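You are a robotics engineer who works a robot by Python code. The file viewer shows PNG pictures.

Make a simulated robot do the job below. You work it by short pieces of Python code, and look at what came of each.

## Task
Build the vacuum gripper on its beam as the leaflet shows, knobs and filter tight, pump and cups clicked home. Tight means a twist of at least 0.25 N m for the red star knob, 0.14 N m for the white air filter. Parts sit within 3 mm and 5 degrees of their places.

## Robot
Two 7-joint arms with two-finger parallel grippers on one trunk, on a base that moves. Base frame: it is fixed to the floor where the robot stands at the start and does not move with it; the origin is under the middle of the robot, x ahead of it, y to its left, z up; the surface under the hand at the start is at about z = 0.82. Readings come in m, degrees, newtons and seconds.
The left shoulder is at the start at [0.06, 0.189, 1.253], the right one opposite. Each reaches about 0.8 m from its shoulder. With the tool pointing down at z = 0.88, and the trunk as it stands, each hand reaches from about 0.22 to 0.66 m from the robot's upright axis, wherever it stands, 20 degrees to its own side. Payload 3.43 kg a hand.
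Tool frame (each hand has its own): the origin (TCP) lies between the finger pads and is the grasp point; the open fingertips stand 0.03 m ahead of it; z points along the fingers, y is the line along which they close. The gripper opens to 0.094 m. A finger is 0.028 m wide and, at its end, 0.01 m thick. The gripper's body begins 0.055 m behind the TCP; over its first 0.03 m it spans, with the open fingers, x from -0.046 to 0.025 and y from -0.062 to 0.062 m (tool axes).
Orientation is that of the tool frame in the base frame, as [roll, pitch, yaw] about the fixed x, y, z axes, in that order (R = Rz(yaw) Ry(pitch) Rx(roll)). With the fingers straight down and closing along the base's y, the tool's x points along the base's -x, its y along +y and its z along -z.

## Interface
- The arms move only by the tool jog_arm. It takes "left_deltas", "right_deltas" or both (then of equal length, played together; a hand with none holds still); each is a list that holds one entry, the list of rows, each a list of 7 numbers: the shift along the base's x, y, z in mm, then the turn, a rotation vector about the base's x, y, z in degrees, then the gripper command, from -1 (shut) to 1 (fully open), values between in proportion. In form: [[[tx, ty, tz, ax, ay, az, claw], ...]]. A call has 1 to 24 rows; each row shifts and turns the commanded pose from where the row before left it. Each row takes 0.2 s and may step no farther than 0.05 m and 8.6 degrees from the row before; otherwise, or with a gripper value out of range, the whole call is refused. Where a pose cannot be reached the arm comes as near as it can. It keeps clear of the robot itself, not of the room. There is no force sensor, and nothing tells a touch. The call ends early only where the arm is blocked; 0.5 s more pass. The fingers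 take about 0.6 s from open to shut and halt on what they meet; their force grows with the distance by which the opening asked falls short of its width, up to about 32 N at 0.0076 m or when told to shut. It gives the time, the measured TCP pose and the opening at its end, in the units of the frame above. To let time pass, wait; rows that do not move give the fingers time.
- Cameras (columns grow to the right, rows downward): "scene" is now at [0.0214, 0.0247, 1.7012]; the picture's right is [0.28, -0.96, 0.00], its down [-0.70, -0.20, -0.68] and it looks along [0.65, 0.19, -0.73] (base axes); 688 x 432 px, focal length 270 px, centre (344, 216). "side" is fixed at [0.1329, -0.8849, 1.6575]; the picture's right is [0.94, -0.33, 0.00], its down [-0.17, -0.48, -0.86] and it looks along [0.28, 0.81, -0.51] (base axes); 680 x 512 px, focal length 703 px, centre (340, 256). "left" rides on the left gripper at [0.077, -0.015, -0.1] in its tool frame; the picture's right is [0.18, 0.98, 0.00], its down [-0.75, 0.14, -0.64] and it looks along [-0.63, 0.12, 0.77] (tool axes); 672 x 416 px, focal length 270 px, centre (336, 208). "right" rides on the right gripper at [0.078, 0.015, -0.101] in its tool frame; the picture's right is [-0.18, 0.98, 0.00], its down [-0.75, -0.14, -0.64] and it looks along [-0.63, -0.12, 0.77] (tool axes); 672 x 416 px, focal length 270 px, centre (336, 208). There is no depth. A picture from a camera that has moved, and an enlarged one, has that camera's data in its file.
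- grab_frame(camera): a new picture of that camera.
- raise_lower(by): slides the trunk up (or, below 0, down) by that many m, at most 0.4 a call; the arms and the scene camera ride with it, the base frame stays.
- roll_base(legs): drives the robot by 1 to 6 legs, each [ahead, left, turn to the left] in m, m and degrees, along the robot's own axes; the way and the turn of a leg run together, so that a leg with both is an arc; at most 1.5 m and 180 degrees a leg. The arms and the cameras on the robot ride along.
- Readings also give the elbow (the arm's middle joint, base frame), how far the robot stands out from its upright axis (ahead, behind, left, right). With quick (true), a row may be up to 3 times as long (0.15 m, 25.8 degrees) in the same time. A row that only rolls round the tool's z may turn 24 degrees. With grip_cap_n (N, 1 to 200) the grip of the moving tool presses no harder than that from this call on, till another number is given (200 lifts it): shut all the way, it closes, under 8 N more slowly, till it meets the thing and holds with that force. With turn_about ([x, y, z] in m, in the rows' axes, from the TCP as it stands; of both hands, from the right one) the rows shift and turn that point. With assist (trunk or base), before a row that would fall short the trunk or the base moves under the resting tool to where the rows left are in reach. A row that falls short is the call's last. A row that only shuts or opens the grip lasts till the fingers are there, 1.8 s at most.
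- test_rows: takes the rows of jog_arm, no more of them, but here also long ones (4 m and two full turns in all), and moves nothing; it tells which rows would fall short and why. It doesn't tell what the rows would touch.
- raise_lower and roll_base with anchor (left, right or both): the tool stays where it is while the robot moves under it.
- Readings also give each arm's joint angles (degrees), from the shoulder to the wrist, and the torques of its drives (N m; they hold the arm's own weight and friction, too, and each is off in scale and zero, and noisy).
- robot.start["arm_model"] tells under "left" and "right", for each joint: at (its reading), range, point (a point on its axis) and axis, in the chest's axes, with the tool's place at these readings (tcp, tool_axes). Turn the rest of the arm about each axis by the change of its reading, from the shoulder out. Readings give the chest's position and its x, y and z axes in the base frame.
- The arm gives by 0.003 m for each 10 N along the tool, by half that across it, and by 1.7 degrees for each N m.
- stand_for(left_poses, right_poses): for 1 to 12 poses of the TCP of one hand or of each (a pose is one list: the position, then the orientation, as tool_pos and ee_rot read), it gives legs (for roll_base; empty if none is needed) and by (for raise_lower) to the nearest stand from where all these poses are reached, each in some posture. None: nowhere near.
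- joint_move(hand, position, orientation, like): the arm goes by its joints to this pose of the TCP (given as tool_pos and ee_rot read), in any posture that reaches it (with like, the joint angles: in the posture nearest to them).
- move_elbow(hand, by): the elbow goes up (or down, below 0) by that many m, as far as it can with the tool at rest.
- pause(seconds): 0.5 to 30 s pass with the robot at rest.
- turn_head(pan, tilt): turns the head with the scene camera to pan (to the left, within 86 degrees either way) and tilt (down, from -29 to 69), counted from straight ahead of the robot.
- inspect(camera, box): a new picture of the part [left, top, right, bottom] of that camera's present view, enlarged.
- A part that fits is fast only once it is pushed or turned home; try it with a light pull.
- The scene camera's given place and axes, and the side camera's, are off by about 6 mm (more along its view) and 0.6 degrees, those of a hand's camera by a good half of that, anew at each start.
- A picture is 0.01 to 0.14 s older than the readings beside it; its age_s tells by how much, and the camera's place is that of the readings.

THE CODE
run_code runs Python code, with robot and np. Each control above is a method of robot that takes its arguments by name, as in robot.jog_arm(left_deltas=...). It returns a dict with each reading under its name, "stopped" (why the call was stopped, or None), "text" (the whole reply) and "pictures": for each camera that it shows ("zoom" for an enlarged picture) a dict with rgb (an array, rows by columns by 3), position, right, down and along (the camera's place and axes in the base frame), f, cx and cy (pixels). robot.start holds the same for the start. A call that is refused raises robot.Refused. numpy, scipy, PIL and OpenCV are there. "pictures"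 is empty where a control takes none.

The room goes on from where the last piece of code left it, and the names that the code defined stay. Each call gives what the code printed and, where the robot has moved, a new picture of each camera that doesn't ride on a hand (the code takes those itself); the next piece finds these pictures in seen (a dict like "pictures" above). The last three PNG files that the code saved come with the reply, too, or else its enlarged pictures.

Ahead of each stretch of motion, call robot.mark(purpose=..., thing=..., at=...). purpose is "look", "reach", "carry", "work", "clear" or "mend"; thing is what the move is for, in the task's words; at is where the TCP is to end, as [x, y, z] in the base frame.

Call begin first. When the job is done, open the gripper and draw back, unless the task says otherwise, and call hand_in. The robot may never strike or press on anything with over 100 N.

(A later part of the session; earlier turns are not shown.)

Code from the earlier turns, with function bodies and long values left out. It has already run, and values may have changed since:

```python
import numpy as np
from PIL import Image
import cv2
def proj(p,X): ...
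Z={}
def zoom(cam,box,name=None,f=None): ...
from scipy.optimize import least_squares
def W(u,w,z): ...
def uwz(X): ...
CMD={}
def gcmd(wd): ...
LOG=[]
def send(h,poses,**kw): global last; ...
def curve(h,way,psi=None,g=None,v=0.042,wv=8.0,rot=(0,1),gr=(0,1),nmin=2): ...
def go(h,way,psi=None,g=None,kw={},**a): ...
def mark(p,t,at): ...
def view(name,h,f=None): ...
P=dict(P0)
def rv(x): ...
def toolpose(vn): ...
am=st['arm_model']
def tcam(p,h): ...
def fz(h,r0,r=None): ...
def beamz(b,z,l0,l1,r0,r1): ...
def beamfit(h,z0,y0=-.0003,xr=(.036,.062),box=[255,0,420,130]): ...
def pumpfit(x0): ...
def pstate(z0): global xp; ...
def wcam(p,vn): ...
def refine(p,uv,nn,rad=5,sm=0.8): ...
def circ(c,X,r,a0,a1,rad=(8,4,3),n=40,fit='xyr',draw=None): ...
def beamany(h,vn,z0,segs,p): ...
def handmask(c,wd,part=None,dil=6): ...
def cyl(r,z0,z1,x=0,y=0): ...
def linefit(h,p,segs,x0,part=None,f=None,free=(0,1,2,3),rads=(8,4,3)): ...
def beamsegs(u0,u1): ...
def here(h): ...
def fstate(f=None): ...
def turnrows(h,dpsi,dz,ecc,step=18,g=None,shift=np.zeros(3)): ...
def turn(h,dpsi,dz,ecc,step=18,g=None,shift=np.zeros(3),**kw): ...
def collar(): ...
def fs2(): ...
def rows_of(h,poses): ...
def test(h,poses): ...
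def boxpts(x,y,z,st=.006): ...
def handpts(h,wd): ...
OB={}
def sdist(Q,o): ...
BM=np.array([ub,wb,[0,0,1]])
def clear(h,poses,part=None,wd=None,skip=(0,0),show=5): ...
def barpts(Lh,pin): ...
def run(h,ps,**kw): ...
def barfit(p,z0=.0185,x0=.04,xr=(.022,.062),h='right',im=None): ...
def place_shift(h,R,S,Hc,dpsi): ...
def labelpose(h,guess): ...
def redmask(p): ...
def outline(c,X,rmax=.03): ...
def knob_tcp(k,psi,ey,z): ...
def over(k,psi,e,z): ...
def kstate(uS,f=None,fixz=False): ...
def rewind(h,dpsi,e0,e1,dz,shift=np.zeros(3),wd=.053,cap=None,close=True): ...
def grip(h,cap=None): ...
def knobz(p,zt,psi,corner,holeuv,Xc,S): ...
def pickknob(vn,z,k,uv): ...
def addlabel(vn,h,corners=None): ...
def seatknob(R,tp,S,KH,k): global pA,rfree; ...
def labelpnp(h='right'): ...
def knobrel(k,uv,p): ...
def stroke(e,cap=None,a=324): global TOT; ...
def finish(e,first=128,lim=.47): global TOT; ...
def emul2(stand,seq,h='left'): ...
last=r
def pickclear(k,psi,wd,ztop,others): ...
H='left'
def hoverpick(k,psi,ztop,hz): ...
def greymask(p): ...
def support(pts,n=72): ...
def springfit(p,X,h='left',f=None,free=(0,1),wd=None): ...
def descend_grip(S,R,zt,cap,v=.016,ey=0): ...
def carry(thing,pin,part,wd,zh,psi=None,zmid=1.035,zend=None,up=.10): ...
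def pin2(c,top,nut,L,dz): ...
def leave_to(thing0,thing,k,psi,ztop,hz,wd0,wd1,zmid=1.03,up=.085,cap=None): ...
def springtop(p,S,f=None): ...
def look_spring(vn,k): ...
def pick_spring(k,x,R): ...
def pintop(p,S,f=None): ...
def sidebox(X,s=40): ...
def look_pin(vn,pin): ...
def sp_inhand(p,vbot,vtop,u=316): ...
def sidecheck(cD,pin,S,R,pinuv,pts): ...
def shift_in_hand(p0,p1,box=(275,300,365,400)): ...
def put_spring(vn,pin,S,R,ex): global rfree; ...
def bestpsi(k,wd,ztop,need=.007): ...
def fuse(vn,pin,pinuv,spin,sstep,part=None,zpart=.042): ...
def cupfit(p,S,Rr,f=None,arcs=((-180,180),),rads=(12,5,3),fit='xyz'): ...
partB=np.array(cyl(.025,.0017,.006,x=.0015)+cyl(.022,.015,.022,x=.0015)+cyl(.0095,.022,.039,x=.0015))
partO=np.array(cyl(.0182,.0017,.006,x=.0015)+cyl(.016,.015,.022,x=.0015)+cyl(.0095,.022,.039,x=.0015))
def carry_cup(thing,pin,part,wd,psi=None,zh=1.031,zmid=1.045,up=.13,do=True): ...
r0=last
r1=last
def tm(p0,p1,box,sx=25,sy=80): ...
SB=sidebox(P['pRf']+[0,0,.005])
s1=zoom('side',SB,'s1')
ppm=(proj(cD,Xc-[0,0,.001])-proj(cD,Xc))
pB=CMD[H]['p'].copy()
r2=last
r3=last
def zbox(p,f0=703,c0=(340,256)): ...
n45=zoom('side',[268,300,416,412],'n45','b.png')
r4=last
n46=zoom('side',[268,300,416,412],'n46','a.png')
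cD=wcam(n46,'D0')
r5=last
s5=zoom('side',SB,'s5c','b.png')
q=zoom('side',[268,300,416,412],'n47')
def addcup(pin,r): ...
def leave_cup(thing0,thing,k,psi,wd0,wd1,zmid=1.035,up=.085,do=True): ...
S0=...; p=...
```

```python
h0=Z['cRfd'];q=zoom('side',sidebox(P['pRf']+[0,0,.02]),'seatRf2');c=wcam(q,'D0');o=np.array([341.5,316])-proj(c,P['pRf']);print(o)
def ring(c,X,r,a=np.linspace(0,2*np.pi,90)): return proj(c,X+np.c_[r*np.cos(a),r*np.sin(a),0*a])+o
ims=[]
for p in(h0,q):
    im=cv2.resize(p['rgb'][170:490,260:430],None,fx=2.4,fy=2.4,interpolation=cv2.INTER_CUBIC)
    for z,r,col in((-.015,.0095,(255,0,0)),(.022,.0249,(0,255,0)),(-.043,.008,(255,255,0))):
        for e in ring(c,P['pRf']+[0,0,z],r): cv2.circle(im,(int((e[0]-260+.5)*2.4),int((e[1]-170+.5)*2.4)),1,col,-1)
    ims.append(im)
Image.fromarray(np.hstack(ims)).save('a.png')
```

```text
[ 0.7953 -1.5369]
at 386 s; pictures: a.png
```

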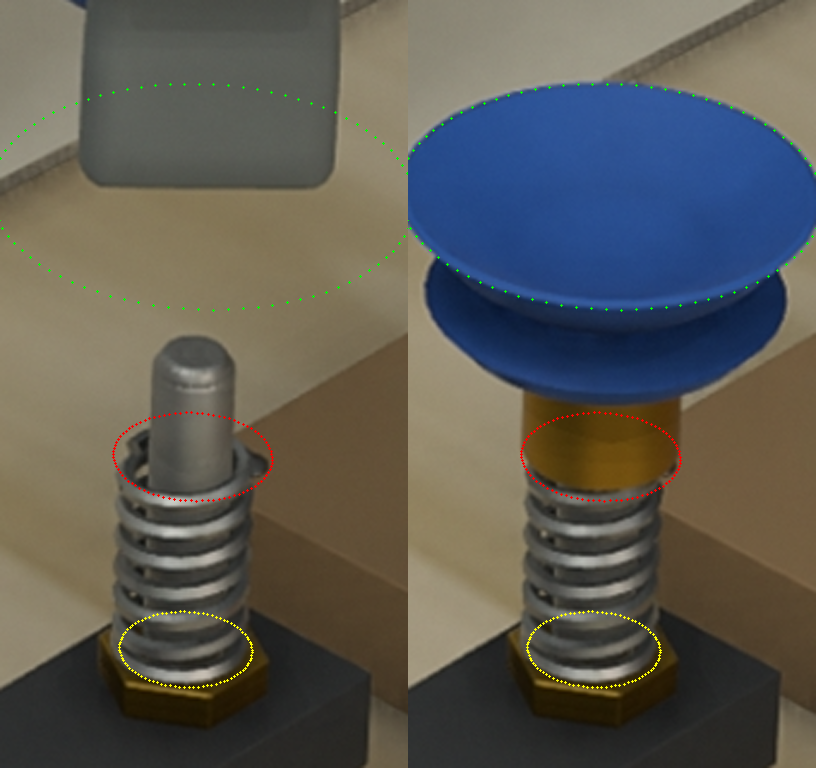

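```python
def jac(h,r):
    m=am[h];q=np.array(r[h+'_joint angles'])-m['at'];pts_=[np.array(x) for x in m['point']]+[np.array(m['tcp'])];ax=[np.array(x) for x in m['axis']]
    for i in range(7):
        Q=rv(ax[i]/np.linalg.norm(ax[i])*np.radians(q[i]))
        for j in range(i+1,8):
            pts_[j]=Q@(pts_[j]-pts_[i])+pts_[i]
            if j<7: ax[j]=Q@ax[j]
    A=np.array(r['chest axes']).T
    return np.array([np.r_[BM@A@np.cross(ax[i],pts_[7]-pts_[i]),BM@A@ax[i]] for i in range(7)])
J=jac(H,r3);print(np.round(J,3))
def wrench(r,rb):
    J=jac(H,r);dt=np.array(r[H+'_joint torques'])-rb;sg=np.array([.6,.6,.5,.35,.15,.15,.05])
    A=np.r_[J/sg[:,None],np.c_[np.zeros((3,3)),np.eye(3)/.15]];return np.round(np.linalg.lstsq(A,np.r_[-dt/sg,0,0,0],rcond=None)[0],2)
rb=(np.array(r0[H+'_joint torques'])+r1[H+'_joint torques'])/2
for n,r in zip('012345',(r0,r1,r2,r3,r4,r5)): print(n,wrench(r,rb),r[H+'_joint angles'],np.round(uwz(np.array(r[H+'_tool_pos']))*1000,1))
for i,(h,p,ps_,r) in enumerate(LOG[:22]): print(i,h,np.round(uwz(p)*1000,1),np.round(uwz(np.array(r[h+'_tool_pos'])-p)*1000,1),r[h+'_width'],r[h+'_joint torques'])
```

```text
[[-0.428  0.312  0.001  0.001 -0.001  1.   ]
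 [-0.161 -0.222 -0.53  -0.81   0.586  0.002]
 [-0.207 -0.286 -0.391 -0.81   0.586  0.002]
 [-0.207 -0.286 -0.229 -0.81   0.586  0.002]
 [ 0.128 -0.091  0.001 -0.447 -0.62   0.645]
 [-0.119 -0.167 -0.    -0.815  0.579 -0.008]
 [ 0.     0.    -0.    -0.006  0.004  1.   ]]
0 [ 0.44  0.5  -1.75  0.01  0.01  0.01] [-11.4, 53.0, 16.8, 56.8, -0.2, 53.8, -8.6] [ 144.2  553.6 1030.8]
1 [-0.43 -0.49  1.8  -0.01 -0.01 -0.01] [-11.4, 58.5, 17.1, 53.8, -0.2, 51.0, -8.5] [147.3 555.3 990.3]
2 [-1.98 -1.39  1.8  -0.01  0.01 -0.01] [-11.3, 59.8, 17.4, 53.2, 0.0, 49.8, -8.8] [147.9 555.4 979.2]
3 [-4.22  2.3   7.7  -0.13 -0.04  0.02] [-11.1, 60.4, 17.2, 52.6, 0.7, 49.8, -9.5] [147.3 557.6 977.2]
4 [ 0.49 -2.26 -4.99 -0.04 -0.01 -0.06] [-11.5, 59.1, 17.9, 53.9, -0.3, 49.1, -8.4] [146.1 555.3 979.2]
5 [ 1.54 -2.22 -8.63  0.03  0.04 -0.02] [-11.5, 58.9, 17.9, 54.0, -0.4, 49.0, -8.4] [146.1 555.3 979.3]
0 right [105. 706. 945.] [ 2.2 -1.   1.6] 0.0518 [0.25, -14.12, -9.25, -3.52, 0.12, -0.07, 0.08]
1 right [ 97.8 701.3 876.7] [ 2.   0.9 -0. ] 0.0518 [0.12, -15.29, -8.73, -2.97, 0.0, -0.16, 0.07]
2 right [ 97.8 701.3 876.7] [2.2 0.3 0.4] 0.0339 [0.12, -14.92, -8.9, -3.15, 0.04, -0.01, 0.06]
3 right [-126.1  440.1  988. ] [1.3 0.8 0.9] 0.0339 [0.22, -12.75, -9.14, -3.46, 0.08, 0.04, 0.03]
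4 right [-126.6  440.2  944. ] [ 0.8 -1.3 -0.5] 0.0339 [0.37, -14.1, -8.73, -2.79, 0.1, -0.13, 0.04]
5 right [-126.6  440.2  934. ] [0.7 1.2 1.3] 0.0339 [-0.56, -13.38, -8.46, -2.41, 0.15, -0.03, 0.06]
6 right [-126.6  440.2  925.5] [0.8 0.6 7.1] 0.0339 [-0.89, -8.65, -5.74, -1.78, 0.16, -0.35, 0.15]
7 right [-126.6  440.2  934. ] [ 0.9  0.4 -1.4] 0.0339 [0.16, -16.8, -10.27, -3.07, -0.07, 0.18, 0.2]
8 right [-126.6  440.2  932. ] [1.6 2.  0.7] 0.0498 [0.39, -13.21, -8.61, -2.68, 0.09, -0.01, 0.05]
9 right [167.1 701.1 944.5] [ 0.9  0.1 -0.9] 0.0519 [0.21, -13.71, -8.99, -3.01, -0.02, -0.16, 0.15]
10 right [132.8 693.7 883.5] [0.4 1.7 1.3] 0.0519 [0.22, -14.86, -8.45, -2.29, 0.0, -0.13, 0.07]
11 right [133.7 692.9 883.5] [3.2 0.8 0.3] 0.0292 [0.17, -13.88, -7.79, -2.15, 0.11, 0.03, 0.04]
12 right [ 54.9 440.5 985.3] [ 1.9 -1.3  0.7] 0.0292 [-0.39, -8.78, -6.93, -1.19, 0.04, -0.09, 0.06]
13 right [ 54.3 439.9 953.3] [ 0.9  0.1 -0.5] 0.0292 [0.34, -8.38, -7.06, -1.19, -0.01, -0.07, 0.1]
14 right [ 54.4 439.9 945.3] [1.  0.6 0.9] 0.0292 [-0.13, -8.37, -7.48, -0.77, 0.01, -0.25, 0.07]
15 right [ 54.4 439.9 941.8] [1.4 0.6 1. ] 0.0292 [-0.09, -7.46, -6.99, -0.06, 0.03, 0.15, 0.07]
16 right [ 53.4 440.2 941.1] [1.5 1.7 1.7] 0.0292 [-0.07, -8.52, -4.8, 0.21, 0.31, -0.04, -0.09]
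17 right [ 54.1 441.  940. ] [0.8 1.9 2.7] 0.0292 [-0.35, -8.34, -4.91, -0.45, -0.01, -0.21, 0.09]
18 right [ 54.6 440.2 939.6] [1.4 1.2 2.2] 0.0292 [-0.6, -7.73, -4.82, -0.19, 0.04, -0.01, 0.07]
19 right [ 54.6 440.2 940.6] [2.1 0.1 0. ] 0.0446 [0.05, -9.44, -6.46, 0.05, 0.09, -0.1, 0.08]
20 right [ 54.4 439.9 940.6] [2.  0.6 0. ] 0.0446 [0.43, -8.81, -6.65, -0.82, -0.06, -0.05, 0.03]
21 right [ 54.4 439.9 940.6] [0.8 1.3 0.1] 0.0322 [-0.29, -9.74, -6.89, -0.6, 0.05, -0.11, 0.09]
at 386 s; pictures: none, as the robot has not moved
```

```python
def pick_cup(k,vn,S,rad):
    tp,R=toolpose(vn);descend_grip(np.array(S),R,.002,200,v=.018);grip(H,200)
    p=zoom(H,[250,105,420,260],vn+'h');o=cupfit(p,[.001,0,.002],rad,'a.png');o2=cupfit(p,o[0],rad,None,fit='tilt');print(o,o2);return o[0]
o=cupfit(Z['cB2z'],S0,.0249)
C2=pick_cup('cupB2','cB2',o[0],.0249)
```

```text
t 387.2 cmd [-351.   545.7  868.2] -45.0 err [-0.3  0.9  0.2] [-0.    0.14  0.05] w 0.0621 tq [1.93, -14.2, -7.5, -3.16, -0.07, -0.03, -0.12] J7 -68.8
t 388.1 cmd [-351.   545.7  868.2] -45.0 err [-0.4  0.7  0.6] [-0.14  0.14  0.05] w 0.0487 tq [1.41, -14.16, -7.9, -2.8, -0.04, 0.02, -0.12] J7 -68.8
(array([-0.0002,  0.    ,  0.0024]), 0.0249, 0.0, 1.0) (array([-0.0003,  0.    ,  0.0025]), 0.0249, 0.09, 1.0)
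at 388 s; pictures: scene, side, a.png
```

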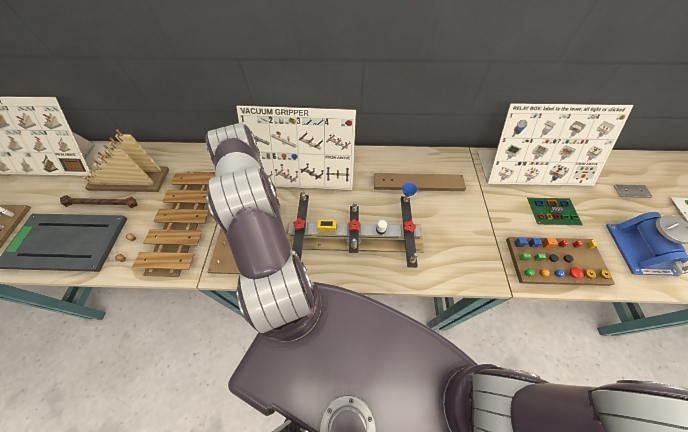

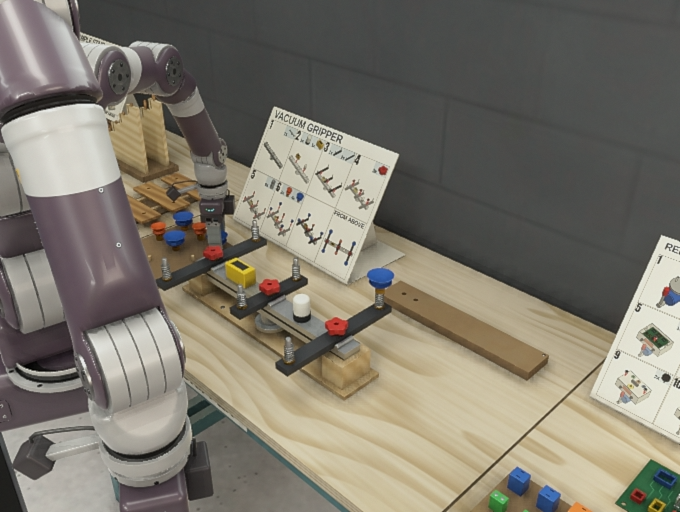

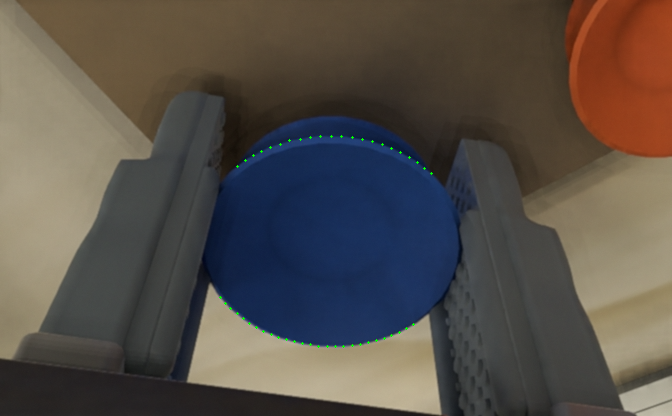

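```python
OB.pop('cupB2')
if carry_cup('blue cup','pRn',partB,.049,psi=0):
    x,R,S=look_pin('cRn','pRn')
    p=zoom(H,[250,105,420,260],'cRnc');print(cupfit(p,C2,.0249,None))
```

```text
clear [('tray2', np.float64(8.2), 1), ('cupO1', np.float64(19.0), 1), ('table', np.float64(20.6), 1), ('pRn', np.float64(37.6), 19), ('cupB3', np.float64(46.6), 1), ('pLf', np.float64(51.4), 1)]
20 every row is in reach
t 393.1 cmd [ 147.3  331.  1030.5] 0.0 err [-1.5  2.   1.4] [-0.1   0.2   0.05] w 0.0487 tq [1.49, -10.24, -7.7, -3.32, -0.14, 0.05, -0.07] J7 56.7
expected [ 1.5692 -1.4443 77.2861] seen [ 0.8864 -0.76   77.2861] 0.062 tilt [-0.0026 -0.0018 -1.    ]
(array([-0.0003,  0.0001,  0.0022]), 0.0249, 0.0, 0.96)
at 393 s; pictures: scene, side, a.png, b.png, c.png
```

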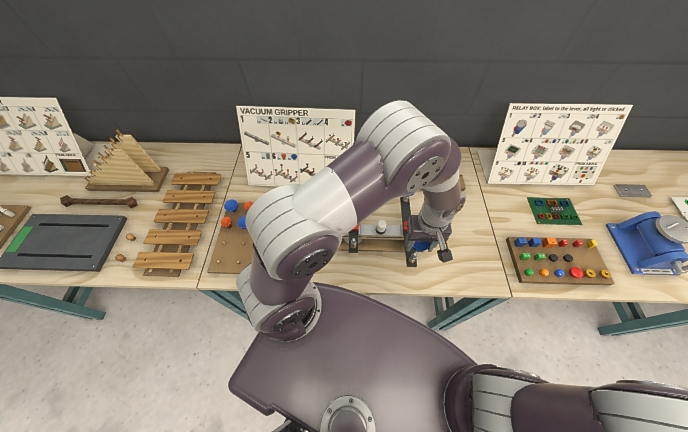

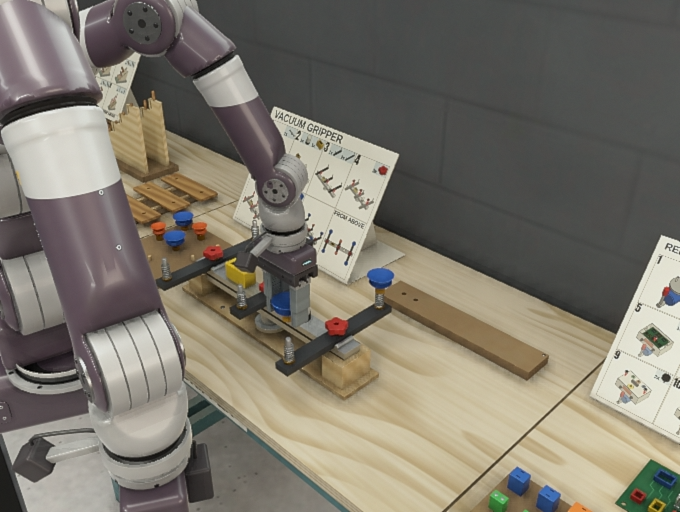

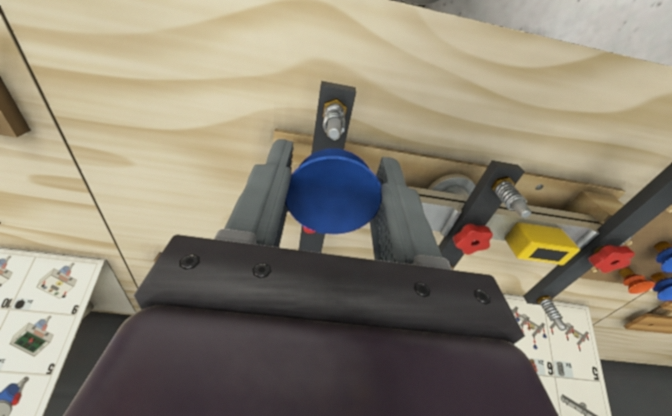

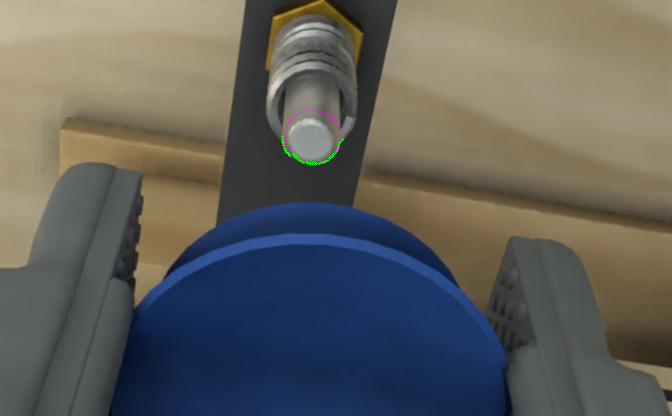

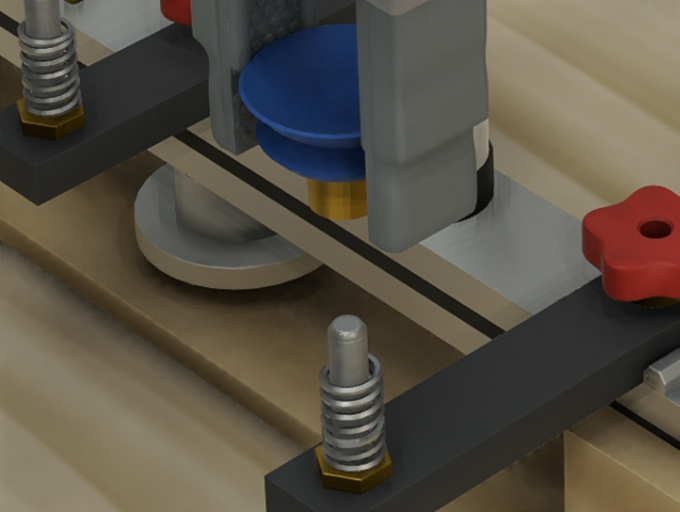

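```python
def fuse_cup(vn,pin,x,C,rad,spin,arc=(130,300)):
    """arc: bench angles of the rim's visible outline"""
    tp,R=toolpose(vn);c=tcam(Z[vn+'z'],H);cD=wcam(Z[vn+'d'],'D0');S0=R.T@(P[pin]-tp);o=np.array(spin)-proj(cD,P[pin]);pinuv=proj(c,x)
    im=Z[vn+'d']['rgb'].copy();X0=P[pin]-R@(x-[0,0,.001])+R@C;a0=np.degrees(np.arctan2(*W(1,0,0)[[1,0]]))
    X,_,e=circ(cD,X0,rad,arc[0]+a0,arc[1]+a0,(8,4,3),fit='xy',draw=im);uvc=proj(cD,X);cv2.circle(im,tuple(int(v) for v in spin),2,(255,0,0),-1);Image.fromarray(im).save('c.png')
    def f(y):
        t=P[pin]-R@y;return np.r_[(proj(c,y)-pinuv)/1.2,(proj(cD,t+R@C)+o-uvc)/1.5,(y[2]-S0[2]+.0008)/.001]
    s=least_squares(f,S0,x_scale=.001);print('pin',np.round(s.x*1000,2),'res',np.round(s.fun,1),'rim fit',round(e,2),'o',o);return s.x,R
C2=np.array([-.0003,0,.0022])
S,R=fuse_cup('cRn','pRn',x,C2,.0249,(346,322),(110,235))
```

```text
pin [ 1.64 -0.85 75.54] res [ 0.1  0.2  0.  -0.6 -0.9] rim fit 0.19 o [-1.8135 -3.0789]
at 393 s; pictures: c.png
```

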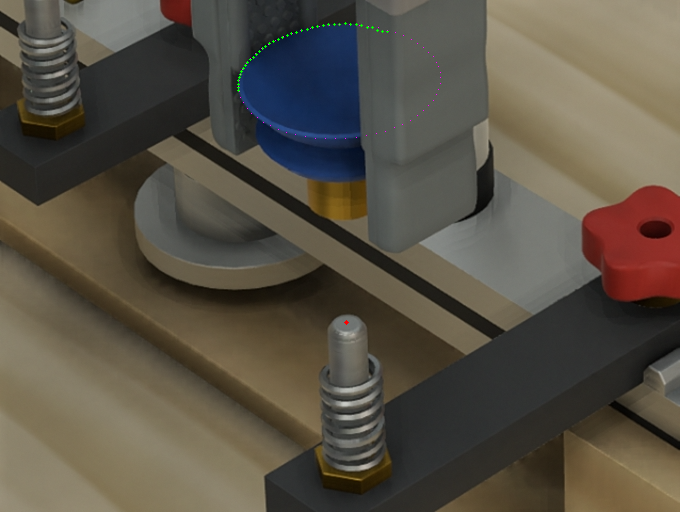

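```python
def start_cup(vn,pin,S,R,C,rad,depth=.005):
    global pTop,r0,r1,SB,s1,ppm,rb
    d=R@S-R@[C[0],C[1],C[2]+.0365];dz=-d[2];d[2]=0;pA=CMD[H]['p']+d;r0=last;pTop=pA-[0,0,dz]
    go(H,[pA-[0,0,.010],pTop-[0,0,depth]],v=.011);r1=last;rb=(np.array(r0[H+'_joint torques'])+r1[H+'_joint torques'])/2
    p=zoom(H,[250,105,420,260],vn+'e');o=cupfit(p,C,rad,'a.png');F=wrench(r1,np.array(r0[H+'_joint torques']));print(o,F)
    SB=sidebox(P[pin]+[0,0,.005]);s1=zoom('side',SB,vn+'s1','b.png');cD=wcam(s1,'D0');Xc=P[pin]+[0,0,.01];ppm=(proj(cD,Xc-[0,0,.001])-proj(cD,Xc))
    return F[2]<6.5 and np.abs(o[0]-C).max()<.0012
ok=start_cup('cRn','pRn',S,R,C2,.0249);print(ok,uwz(pTop),ppm)
if ok:
    go(H,[pTop-[0,0,.0135]],v=.006);r2=last;print(wrench(r2,rb));s2=zoom('side',SB,'cRns2','c.png')
```

```text
t 394.8 cmd [148.1 329.  988.7] 0.0 err [-0.8  1.6 -0.3] [0.2  0.   0.05] w 0.0487 tq [0.66, -9.97, -6.61, -1.93, 0.34, 0.26, -0.15] J7 57.7
(array([-0.0002, -0.    ,  0.002 ]), 0.0249, 0.0, 0.94) [-0.31  4.4   0.9   0.02  0.11  0.05]
True [0.1481 0.329  0.9937] [0.1422 3.1615]
t 395.4 cmd [148.1 329.  980.2] 0.0 err [-0.1  0.6  1.8] [0.2  0.1  0.05] w 0.0487 tq [-0.18, -10.03, -6.85, -2.33, 0.36, 0.18, -0.07] J7 57.8
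[-1.43  2.96  0.39 -0.02  0.01 -0.03]
at 395 s; pictures: scene, side, a.png, b.png, c.png
```

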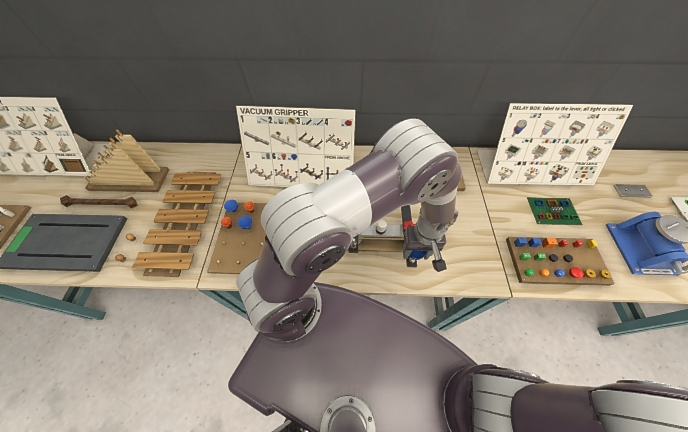

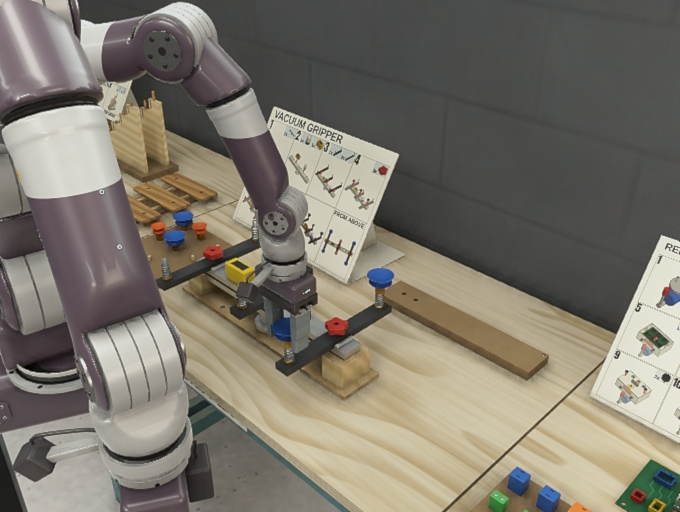

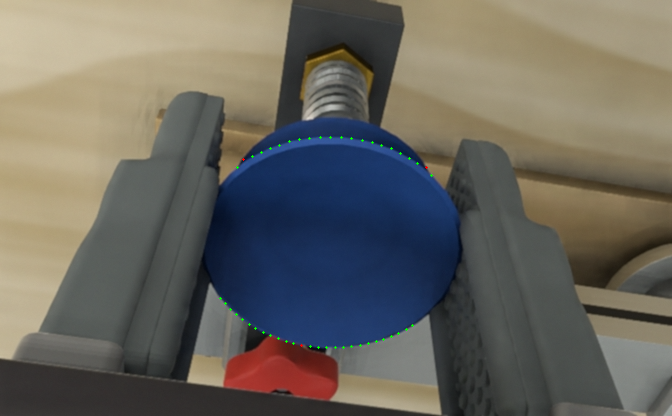

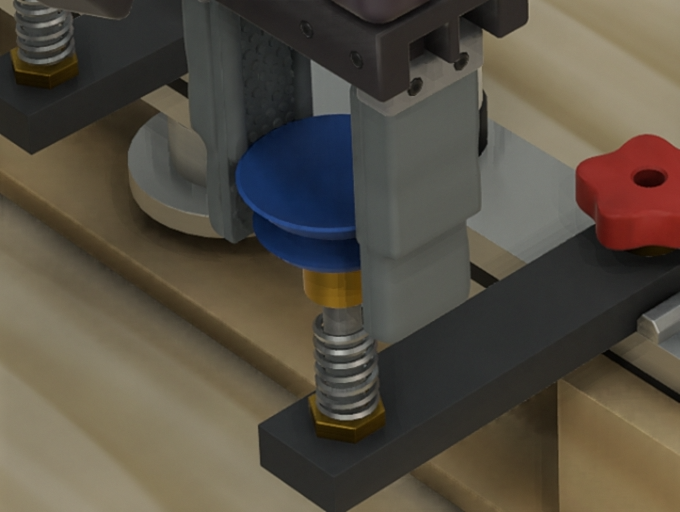

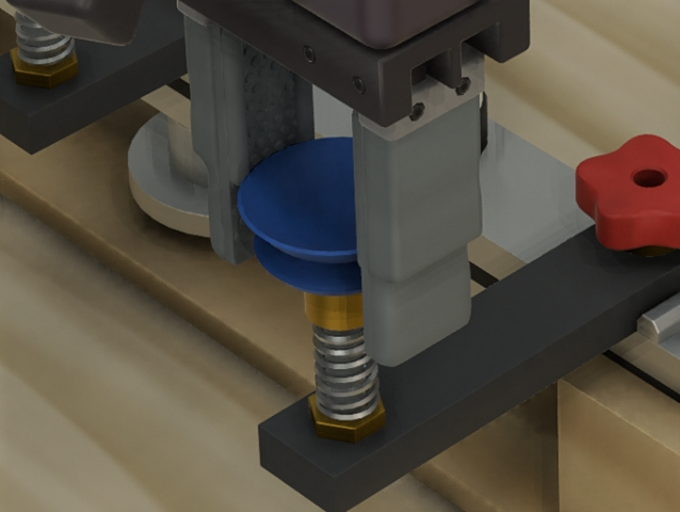

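```python
TB=dict(sock=(298,262,345,304),cup=(240,150,345,262),nut=(300,405,390,450))
def meas(s):
    o={k:tm(s1,s,b) for k,b in TB.items()};print({k:(round(v[0],1),round(v[1]/ppm[1],2),v[2]) for k,v in o.items()},'cup-nut',round((o['cup'][1]-o['nut'][1])/ppm[1],2),'sock-nut',round((o['sock'][1]-o['nut'][1])/ppm[1],2))
meas(s2)
mark('work','blue cup',P['pRn']+[0,0,.024])
go(H,[pTop-[0,0,.0175]],v=.003);r3=last;print(wrench(r3,rb));s3=zoom('side',SB,'cRns3','c.png');meas(s3)
```

```text
{'sock': (np.float64(1.0), np.float64(7.24), np.float64(0.95)), 'cup': (np.float64(1.6), np.float64(7.36), np.float64(0.77)), 'nut': (np.float64(0.0), np.float64(0.01), np.float64(1.0))} cup-nut 7.35 sock-nut 7.23
t 396.1 cmd [148.1 329.  976.2] 0.0 err [-1.2 -0.1  3.5] [0.3  0.1  0.05] w 0.0487 tq [-0.2, -8.83, -5.89, -2.41, 0.45, -0.19, -0.06] J7 58.4
[-3.07  2.47  5.43 -0.01  0.03 -0.05]
{'sock': (np.float64(-1.4), np.float64(11.48), np.float64(0.92)), 'cup': (np.float64(-1.1), np.float64(11.73), np.float64(0.65)), 'nut': (np.float64(-2.0), np.float64(1.45), np.float64(0.96))} cup-nut 10.28 sock-nut 10.02
at 396 s; pictures: scene, side, c.png
```

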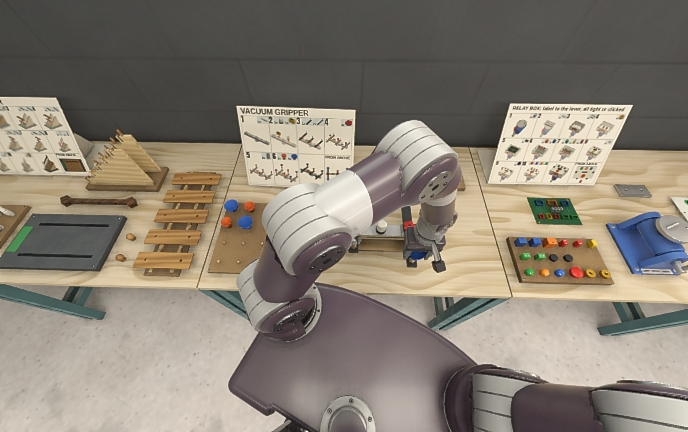

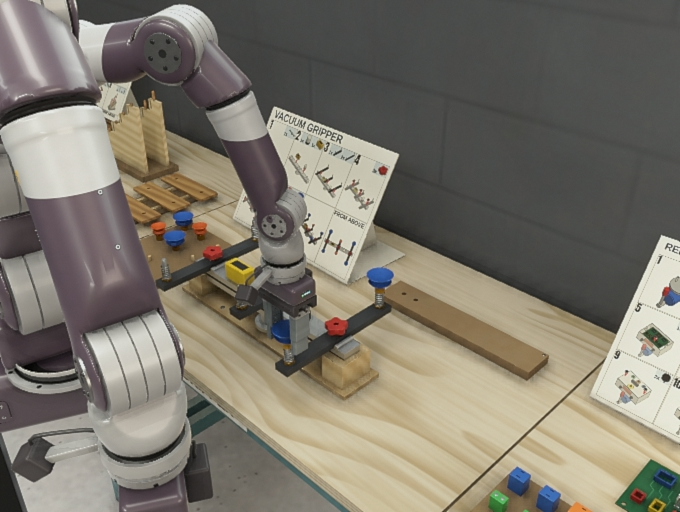

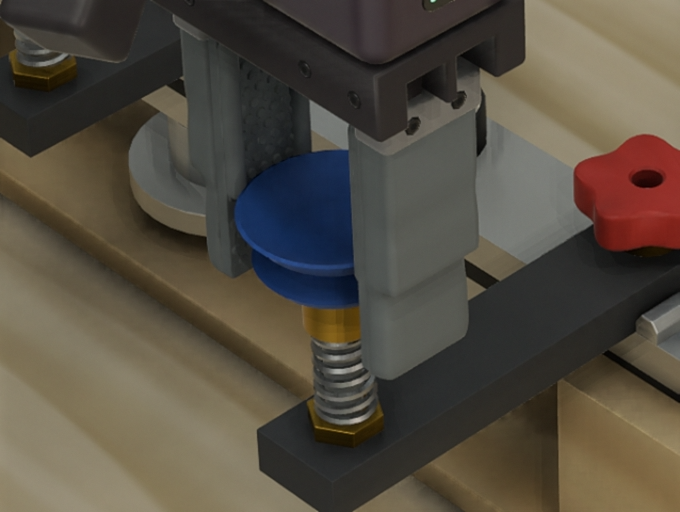

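```python
go(H,[pTop-[0,0,.021]],v=.003);r4=last;print(wrench(r4,rb));s4=zoom('side',SB,'cRns4','c.png');meas(s4)
TB2=dict(sock=(300,312,350,342),spring=(308,350,380,400),nut=(300,405,390,450))
print({k:tm(s3,s4,b,12,20) for k,b in TB2.items()})
zoom('side',[268,300,416,412],'n48','b.png')
```

```text
t 396.8 cmd [148.1 329.  972.7] 0.0 err [-0.8 -2.5  5.1] [0.3  0.1  0.05] w 0.0487 tq [3.96, -7.14, -5.47, -2.98, -0.21, -0.61, -0.1] J7 58.3
[ 0.16 -7.66 11.    0.05  0.02 -0.02]
{'sock': (np.float64(-4.3), np.float64(13.53), np.float64(0.89)), 'cup': (np.float64(-6.2), np.float64(14.02), np.float64(0.6)), 'nut': (np.float64(-4.0), np.float64(3.08), np.float64(0.97))} cup-nut 10.94 sock-nut 10.46
{'sock': array([-2.93,  6.04,  0.95]), 'spring': array([-2.97,  5.66,  0.92]), 'nut': array([-1.93,  5.12,  0.98])}
at 397 s; pictures: scene, side, c.png, b.png
```

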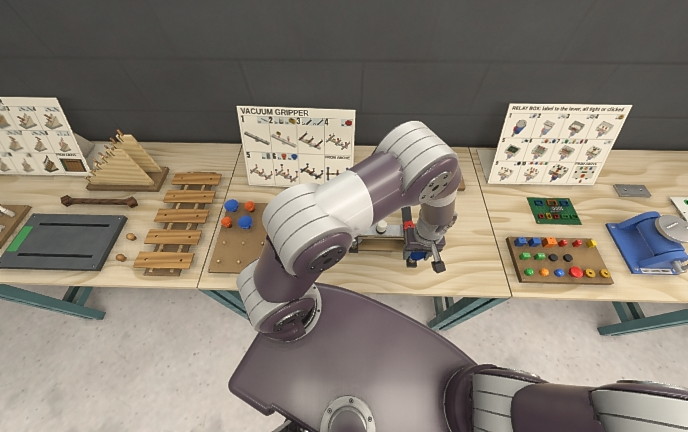

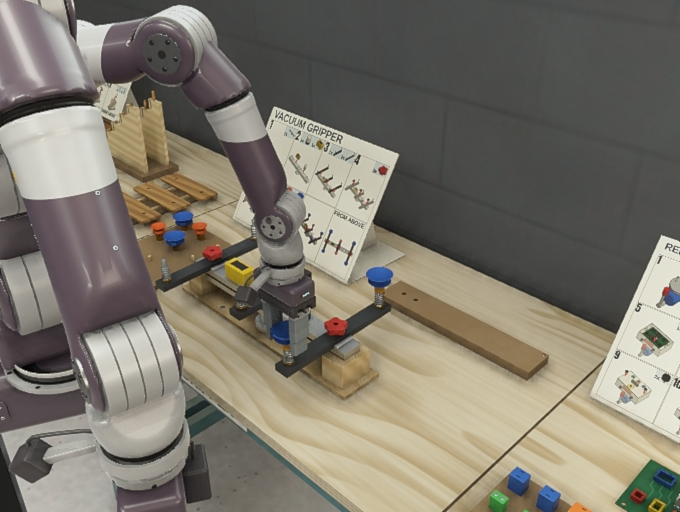

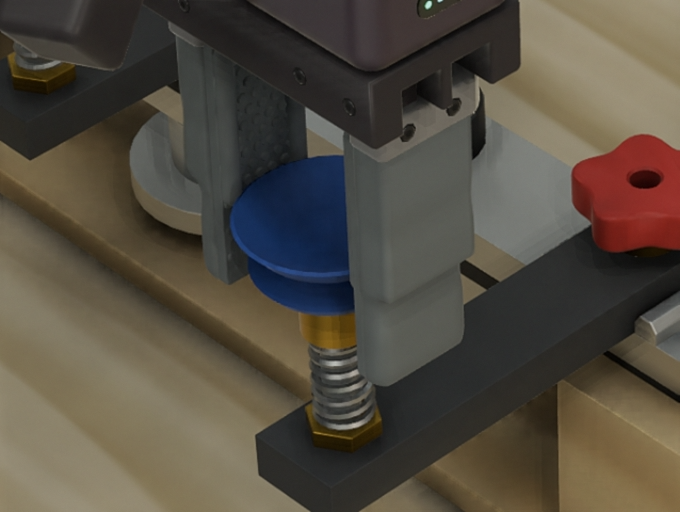

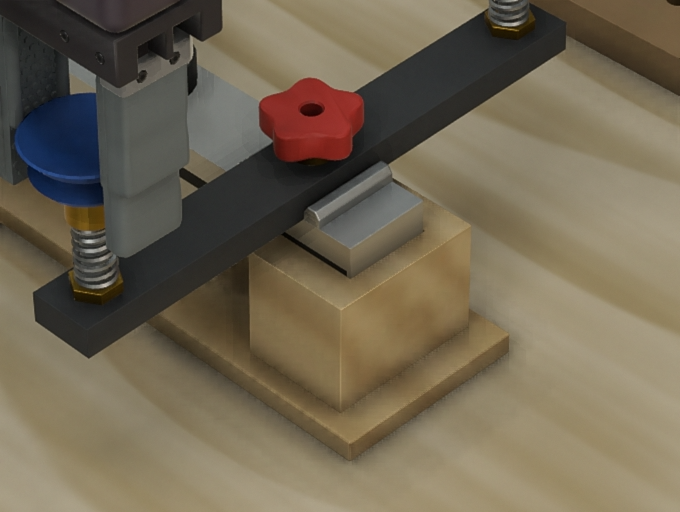

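```python
go(H,[pTop-[0,0,.0115]],v=.005);r5=last;print(wrench(r5,rb));s5=zoom('side',SB,'cRns5','c.png');meas(s5)
print({k:tm(s3,s5,b,12,20) for k,b in TB2.items()})
q=zoom('side',[268,300,416,412],'n49','b.png');print('near end',tm(Z['d45'],q,(25,300,125,360),10,20),'far end',tm(Z['d45'],q,(535,10,580,75),10,10))
```

```text
t 397.7 cmd [148.1 329.  982.2] 0.0 err [-2.1  0.1 -2.2] [-0.4   0.1  -0.05] w 0.0487 tq [-0.22, -12.34, -8.61, -2.96, 0.49, 0.3, -0.07] J7 56.4
[-1.38  3.82 -6.27 -0.    0.03 -0.04]
{'sock': (np.float64(-1.4), np.float64(9.79), np.float64(0.93)), 'cup': (np.float64(-0.4), np.float64(9.88), np.float64(0.7)), 'nut': (np.float64(-3.0), np.float64(0.18), np.float64(0.97))} cup-nut 9.7 sock-nut 9.61
{'sock': array([-0.24, -4.82,  0.98]), 'spring': array([-0.79, -4.29,  0.92]), 'nut': array([-1.01, -4.  ,  0.98])}
near end [-1.18  0.21  0.99] far end [0.25 0.41 0.99]
at 398 s; pictures: scene, side, c.png, b.png
```

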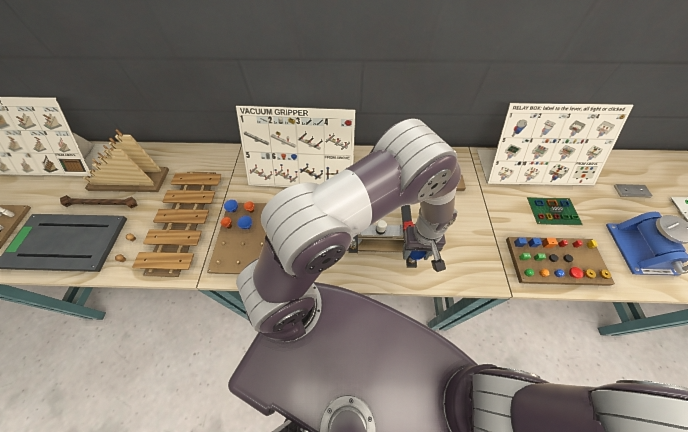

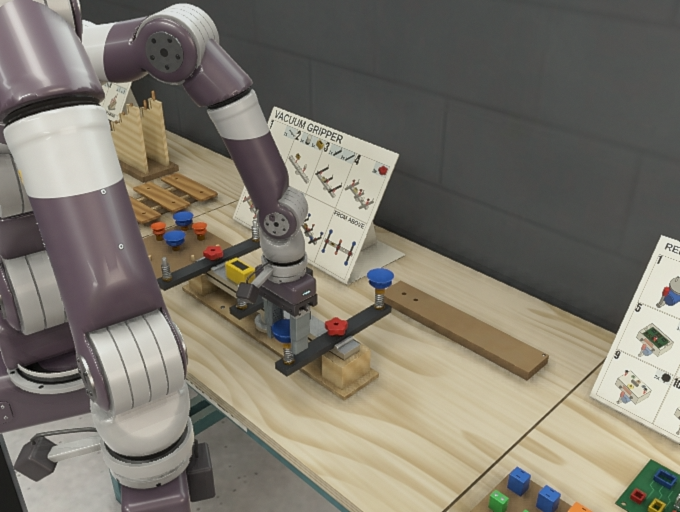

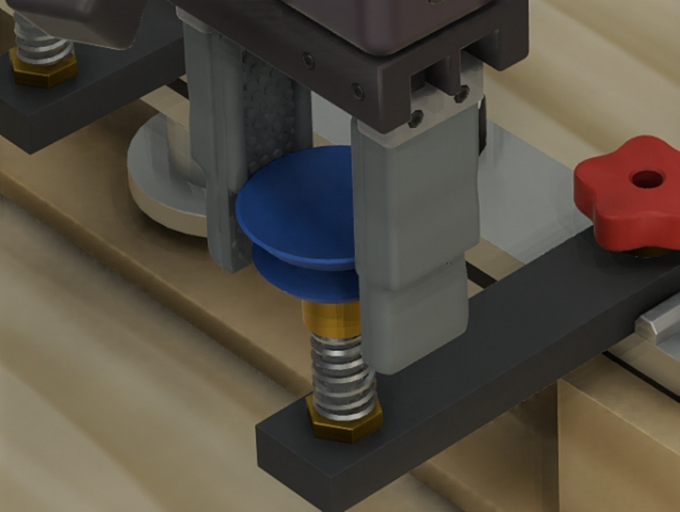

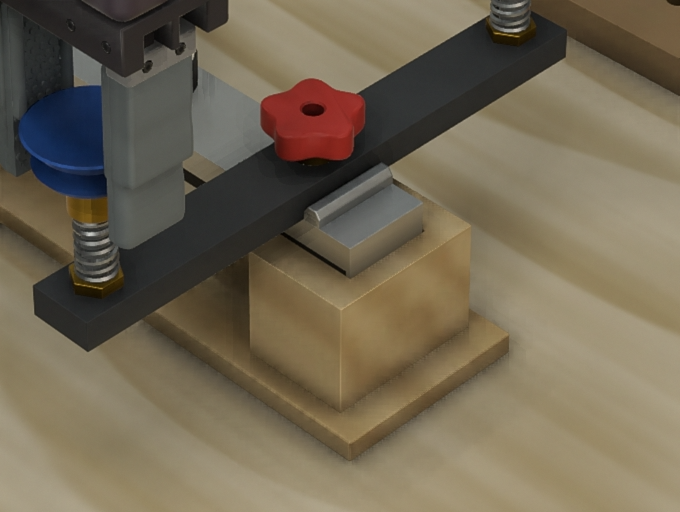

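```python
addcup('pRn',.025)
def hover_cup(k,vn,rad):
    view(vn,H);p=zoom(H,[270,90,410,200],vn+'z');tp,R=toolpose(vn);S0=R.T@(P[k]-tp);o=cupfit(p,S0,rad,'a.png');o2=cupfit(p,S0,rad,None,fit='xyr');print(S0,o,o2);return o[0],o2
def seat(pin,spin,vn,rad,f=None):
    q=zoom('side',sidebox(P[pin]+[0,0,.02]),'seat'+pin);c=wcam(q,'D0');o=np.array(spin)-proj(c,P[pin]);a=np.linspace(0,2*np.pi,90);x0=int(spin[0]-95);ims=[]
    for p in(Z[vn+'d'],q):
        im=cv2.resize(p['rgb'][190:500,x0:x0+190],None,fx=2.2,fy=2.2,interpolation=cv2.INTER_CUBIC)
        for z,r,col in((-.0135,.0095,(255,0,0)),(.0223,rad,(0,255,0))):
            for e in proj(c,P[pin]+np.c_[r*np.cos(a),r*np.sin(a),0*a+z])+o: cv2.circle(im,(int((e[0]-x0+.5)*2.2),int((e[1]-190+.5)*2.2)),1,col,-1)
        ims.append(im)
    Image.fromarray(np.hstack(ims)).save(f or 'b.png')
for psi in(-45,-20,0):
    b=P['cupO1']+[0,0,.002];c0=dict(CMD[H]);CMD[H].update(p=b+[0,0,.05],psi=psi,g=gcmd(.048));print(psi,end=' ');clear(H,[(b,psi,gcmd(.048))],show=4);CMD[H].update(c0)
leave_cup('blue cup','orange cup','cupO1',-20,.064,.048,do=False)
```

```text
-45 clear [('cupO1', np.float64(3.8), 0), ('tray2', np.float64(9.3), 0), ('cupB4', np.float64(9.4), 0), ('cupB3', np.float64(11.1), 0)]
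-20 clear [('cupB4', np.float64(0.1), 0), ('cupO1', np.float64(3.9), 0), ('tray2', np.float64(9.3), 0), ('table', np.float64(21.7), 0)]
0 clear [('cupB4', np.float64(2.6), 0), ('cupO1', np.float64(3.8), 0), ('tray2', np.float64(9.3), 0), ('table', np.float64(21.7), 0)]
clear [('cpRn', np.float64(5.9), 2), ('pRn', np.float64(26.2), 0), ('cupB4', np.float64(26.2), 20), ('cupO1', np.float64(26.4), 20), ('xpRn', np.float64(26.8), 0), ('cupB3', np.float64(36.5), 20)]
21 every row is in reach
at 398 s; pictures: scene, side
```

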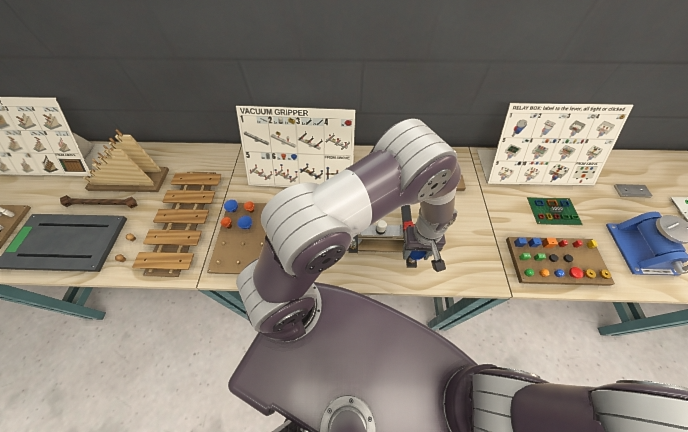

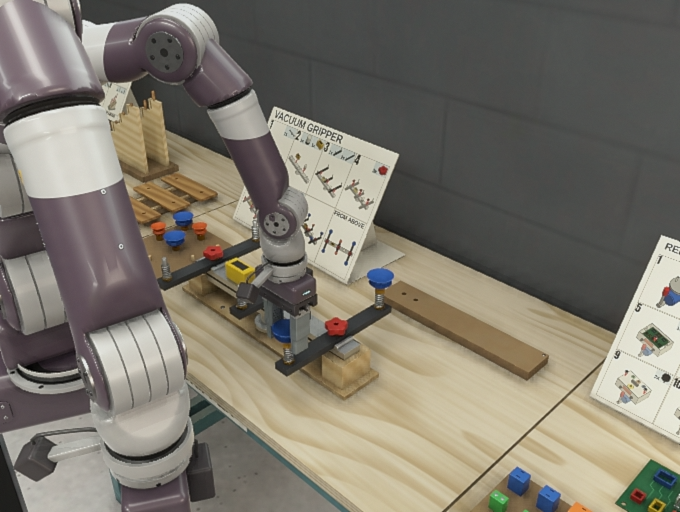

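```python
if leave_cup('blue cup','orange cup','cupO1',-45,.064,.050):
    S,o2=hover_cup('cupO1','cO1',.018);seat('pRn',(346,322),'cRn',.0249)
```

```text
clear [('cpRn', np.float64(5.9), 2), ('pRn', np.float64(26.2), 0), ('cupO1', np.float64(26.6), 20), ('xpRn', np.float64(26.8), 0), ('cupB4', np.float64(27.8), 20), ('cupB3', np.float64(28.5), 20)]
21 every row is in reach
t 403.5 cmd [-419.3  544.7  923.3] -45.0 err [-1.6  0.6 -0.6] [-0.21  0.07 -0.05] w 0.0497 tq [1.06, -14.51, -8.32, -3.74, -0.12, -0.02, -0.13] J7 -76.6
[-0.0012 -0.0008  0.0563] (array([-0.0026,  0.0009,  0.0567]), 0.018, 0.0, 0.99) (array([-0.0024,  0.0008,  0.0563]), np.float64(0.01796), 0.0, 0.99)
at 404 s; pictures: scene, side, a.png, b.png
```

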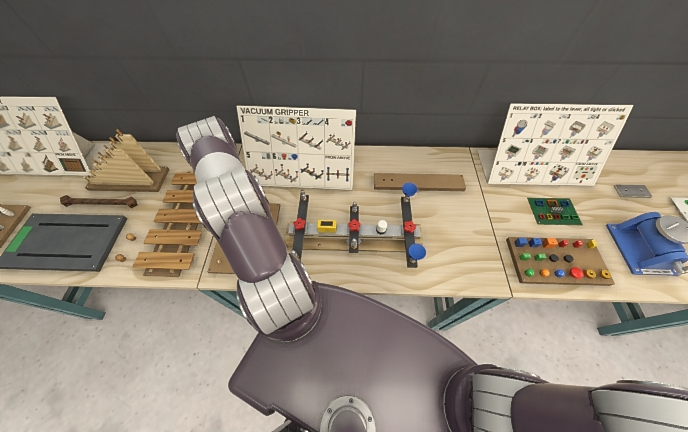

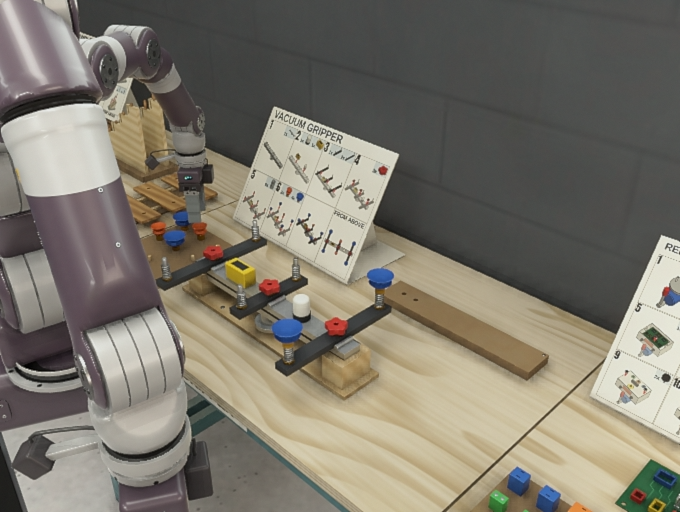

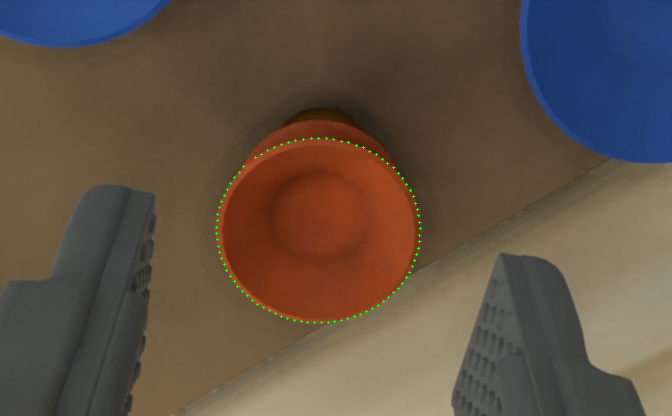

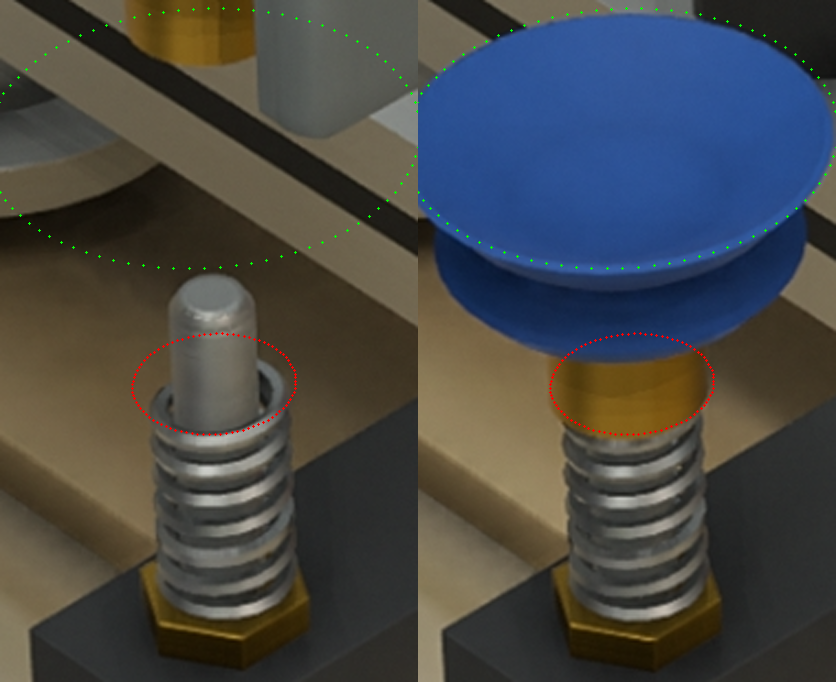

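```python
C3=pick_cup('cupO1','cO1',S,.018)
if abs(C3[0])<.0025 and abs(C3[2]-.002)<.0015:
    OB.pop('cupO1')
    if carry_cup('orange cup','pMf',partO,.036,psi=0):
        x,R,S=look_pin('cMf','pMf')
        p=zoom(H,[250,105,420,260],'cMfc');C3=cupfit(p,C3,.018,'a.png')[0];print(C3,cupfit(p,C3,.018,None,fit='tilt'))
```

```text
t 404.8 cmd [-418.1  547.   868.6] -45.0 err [-0.3  0.3  0.9] [-0.28  0.   -0.05] w 0.0497 tq [1.01, -15.1, -7.99, -3.71, 0.04, -0.02, -0.09] J7 -76.3
t 405.9 cmd [-418.1  547.   868.6] -45.0 err [-0.2 -0.   1. ] [-0.35  0.07 -0.05] w 0.0343 tq [1.49, -14.77, -8.23, -3.65, 0.02, -0.01, -0.11] J7 -76.2
(array([0.001 , 0.0002, 0.0034]), 0.018, 0.0, 0.91) (array([0.0011, 0.0002, 0.0032]), 0.018, -0.13, 0.91)
clear [('tray2', np.float64(10.0), 1), ('cupB4', np.float64(15.4), 1), ('cupB3', np.float64(17.8), 1), ('table', np.float64(22.4), 1), ('pMf', np.float64(37.6), 15), ('xpMf', np.float64(52.0), 15)]
16 every row is in reach
t 409.6 cmd [ -34.4  509.3 1030.5] 0.0 err [ 0.8 -1.   0.8] [-0.3   0.1   0.05] w 0.0343 tq [1.73, -10.7, -7.89, -3.74, 0.11, -0.05, -0.13] J7 18.9
expected [-1.2708  0.6346 76.9082] seen [-0.5453  0.0654 76.9082] 0.18 tilt [-0.0013 -0.0043 -1.    ]
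[0.0011 0.0001 0.003 ] (array([0.0011, 0.0001, 0.003 ]), 0.018, 0.03, 1.0)
at 410 s; pictures: scene, side, b.png, c.png, a.png
```

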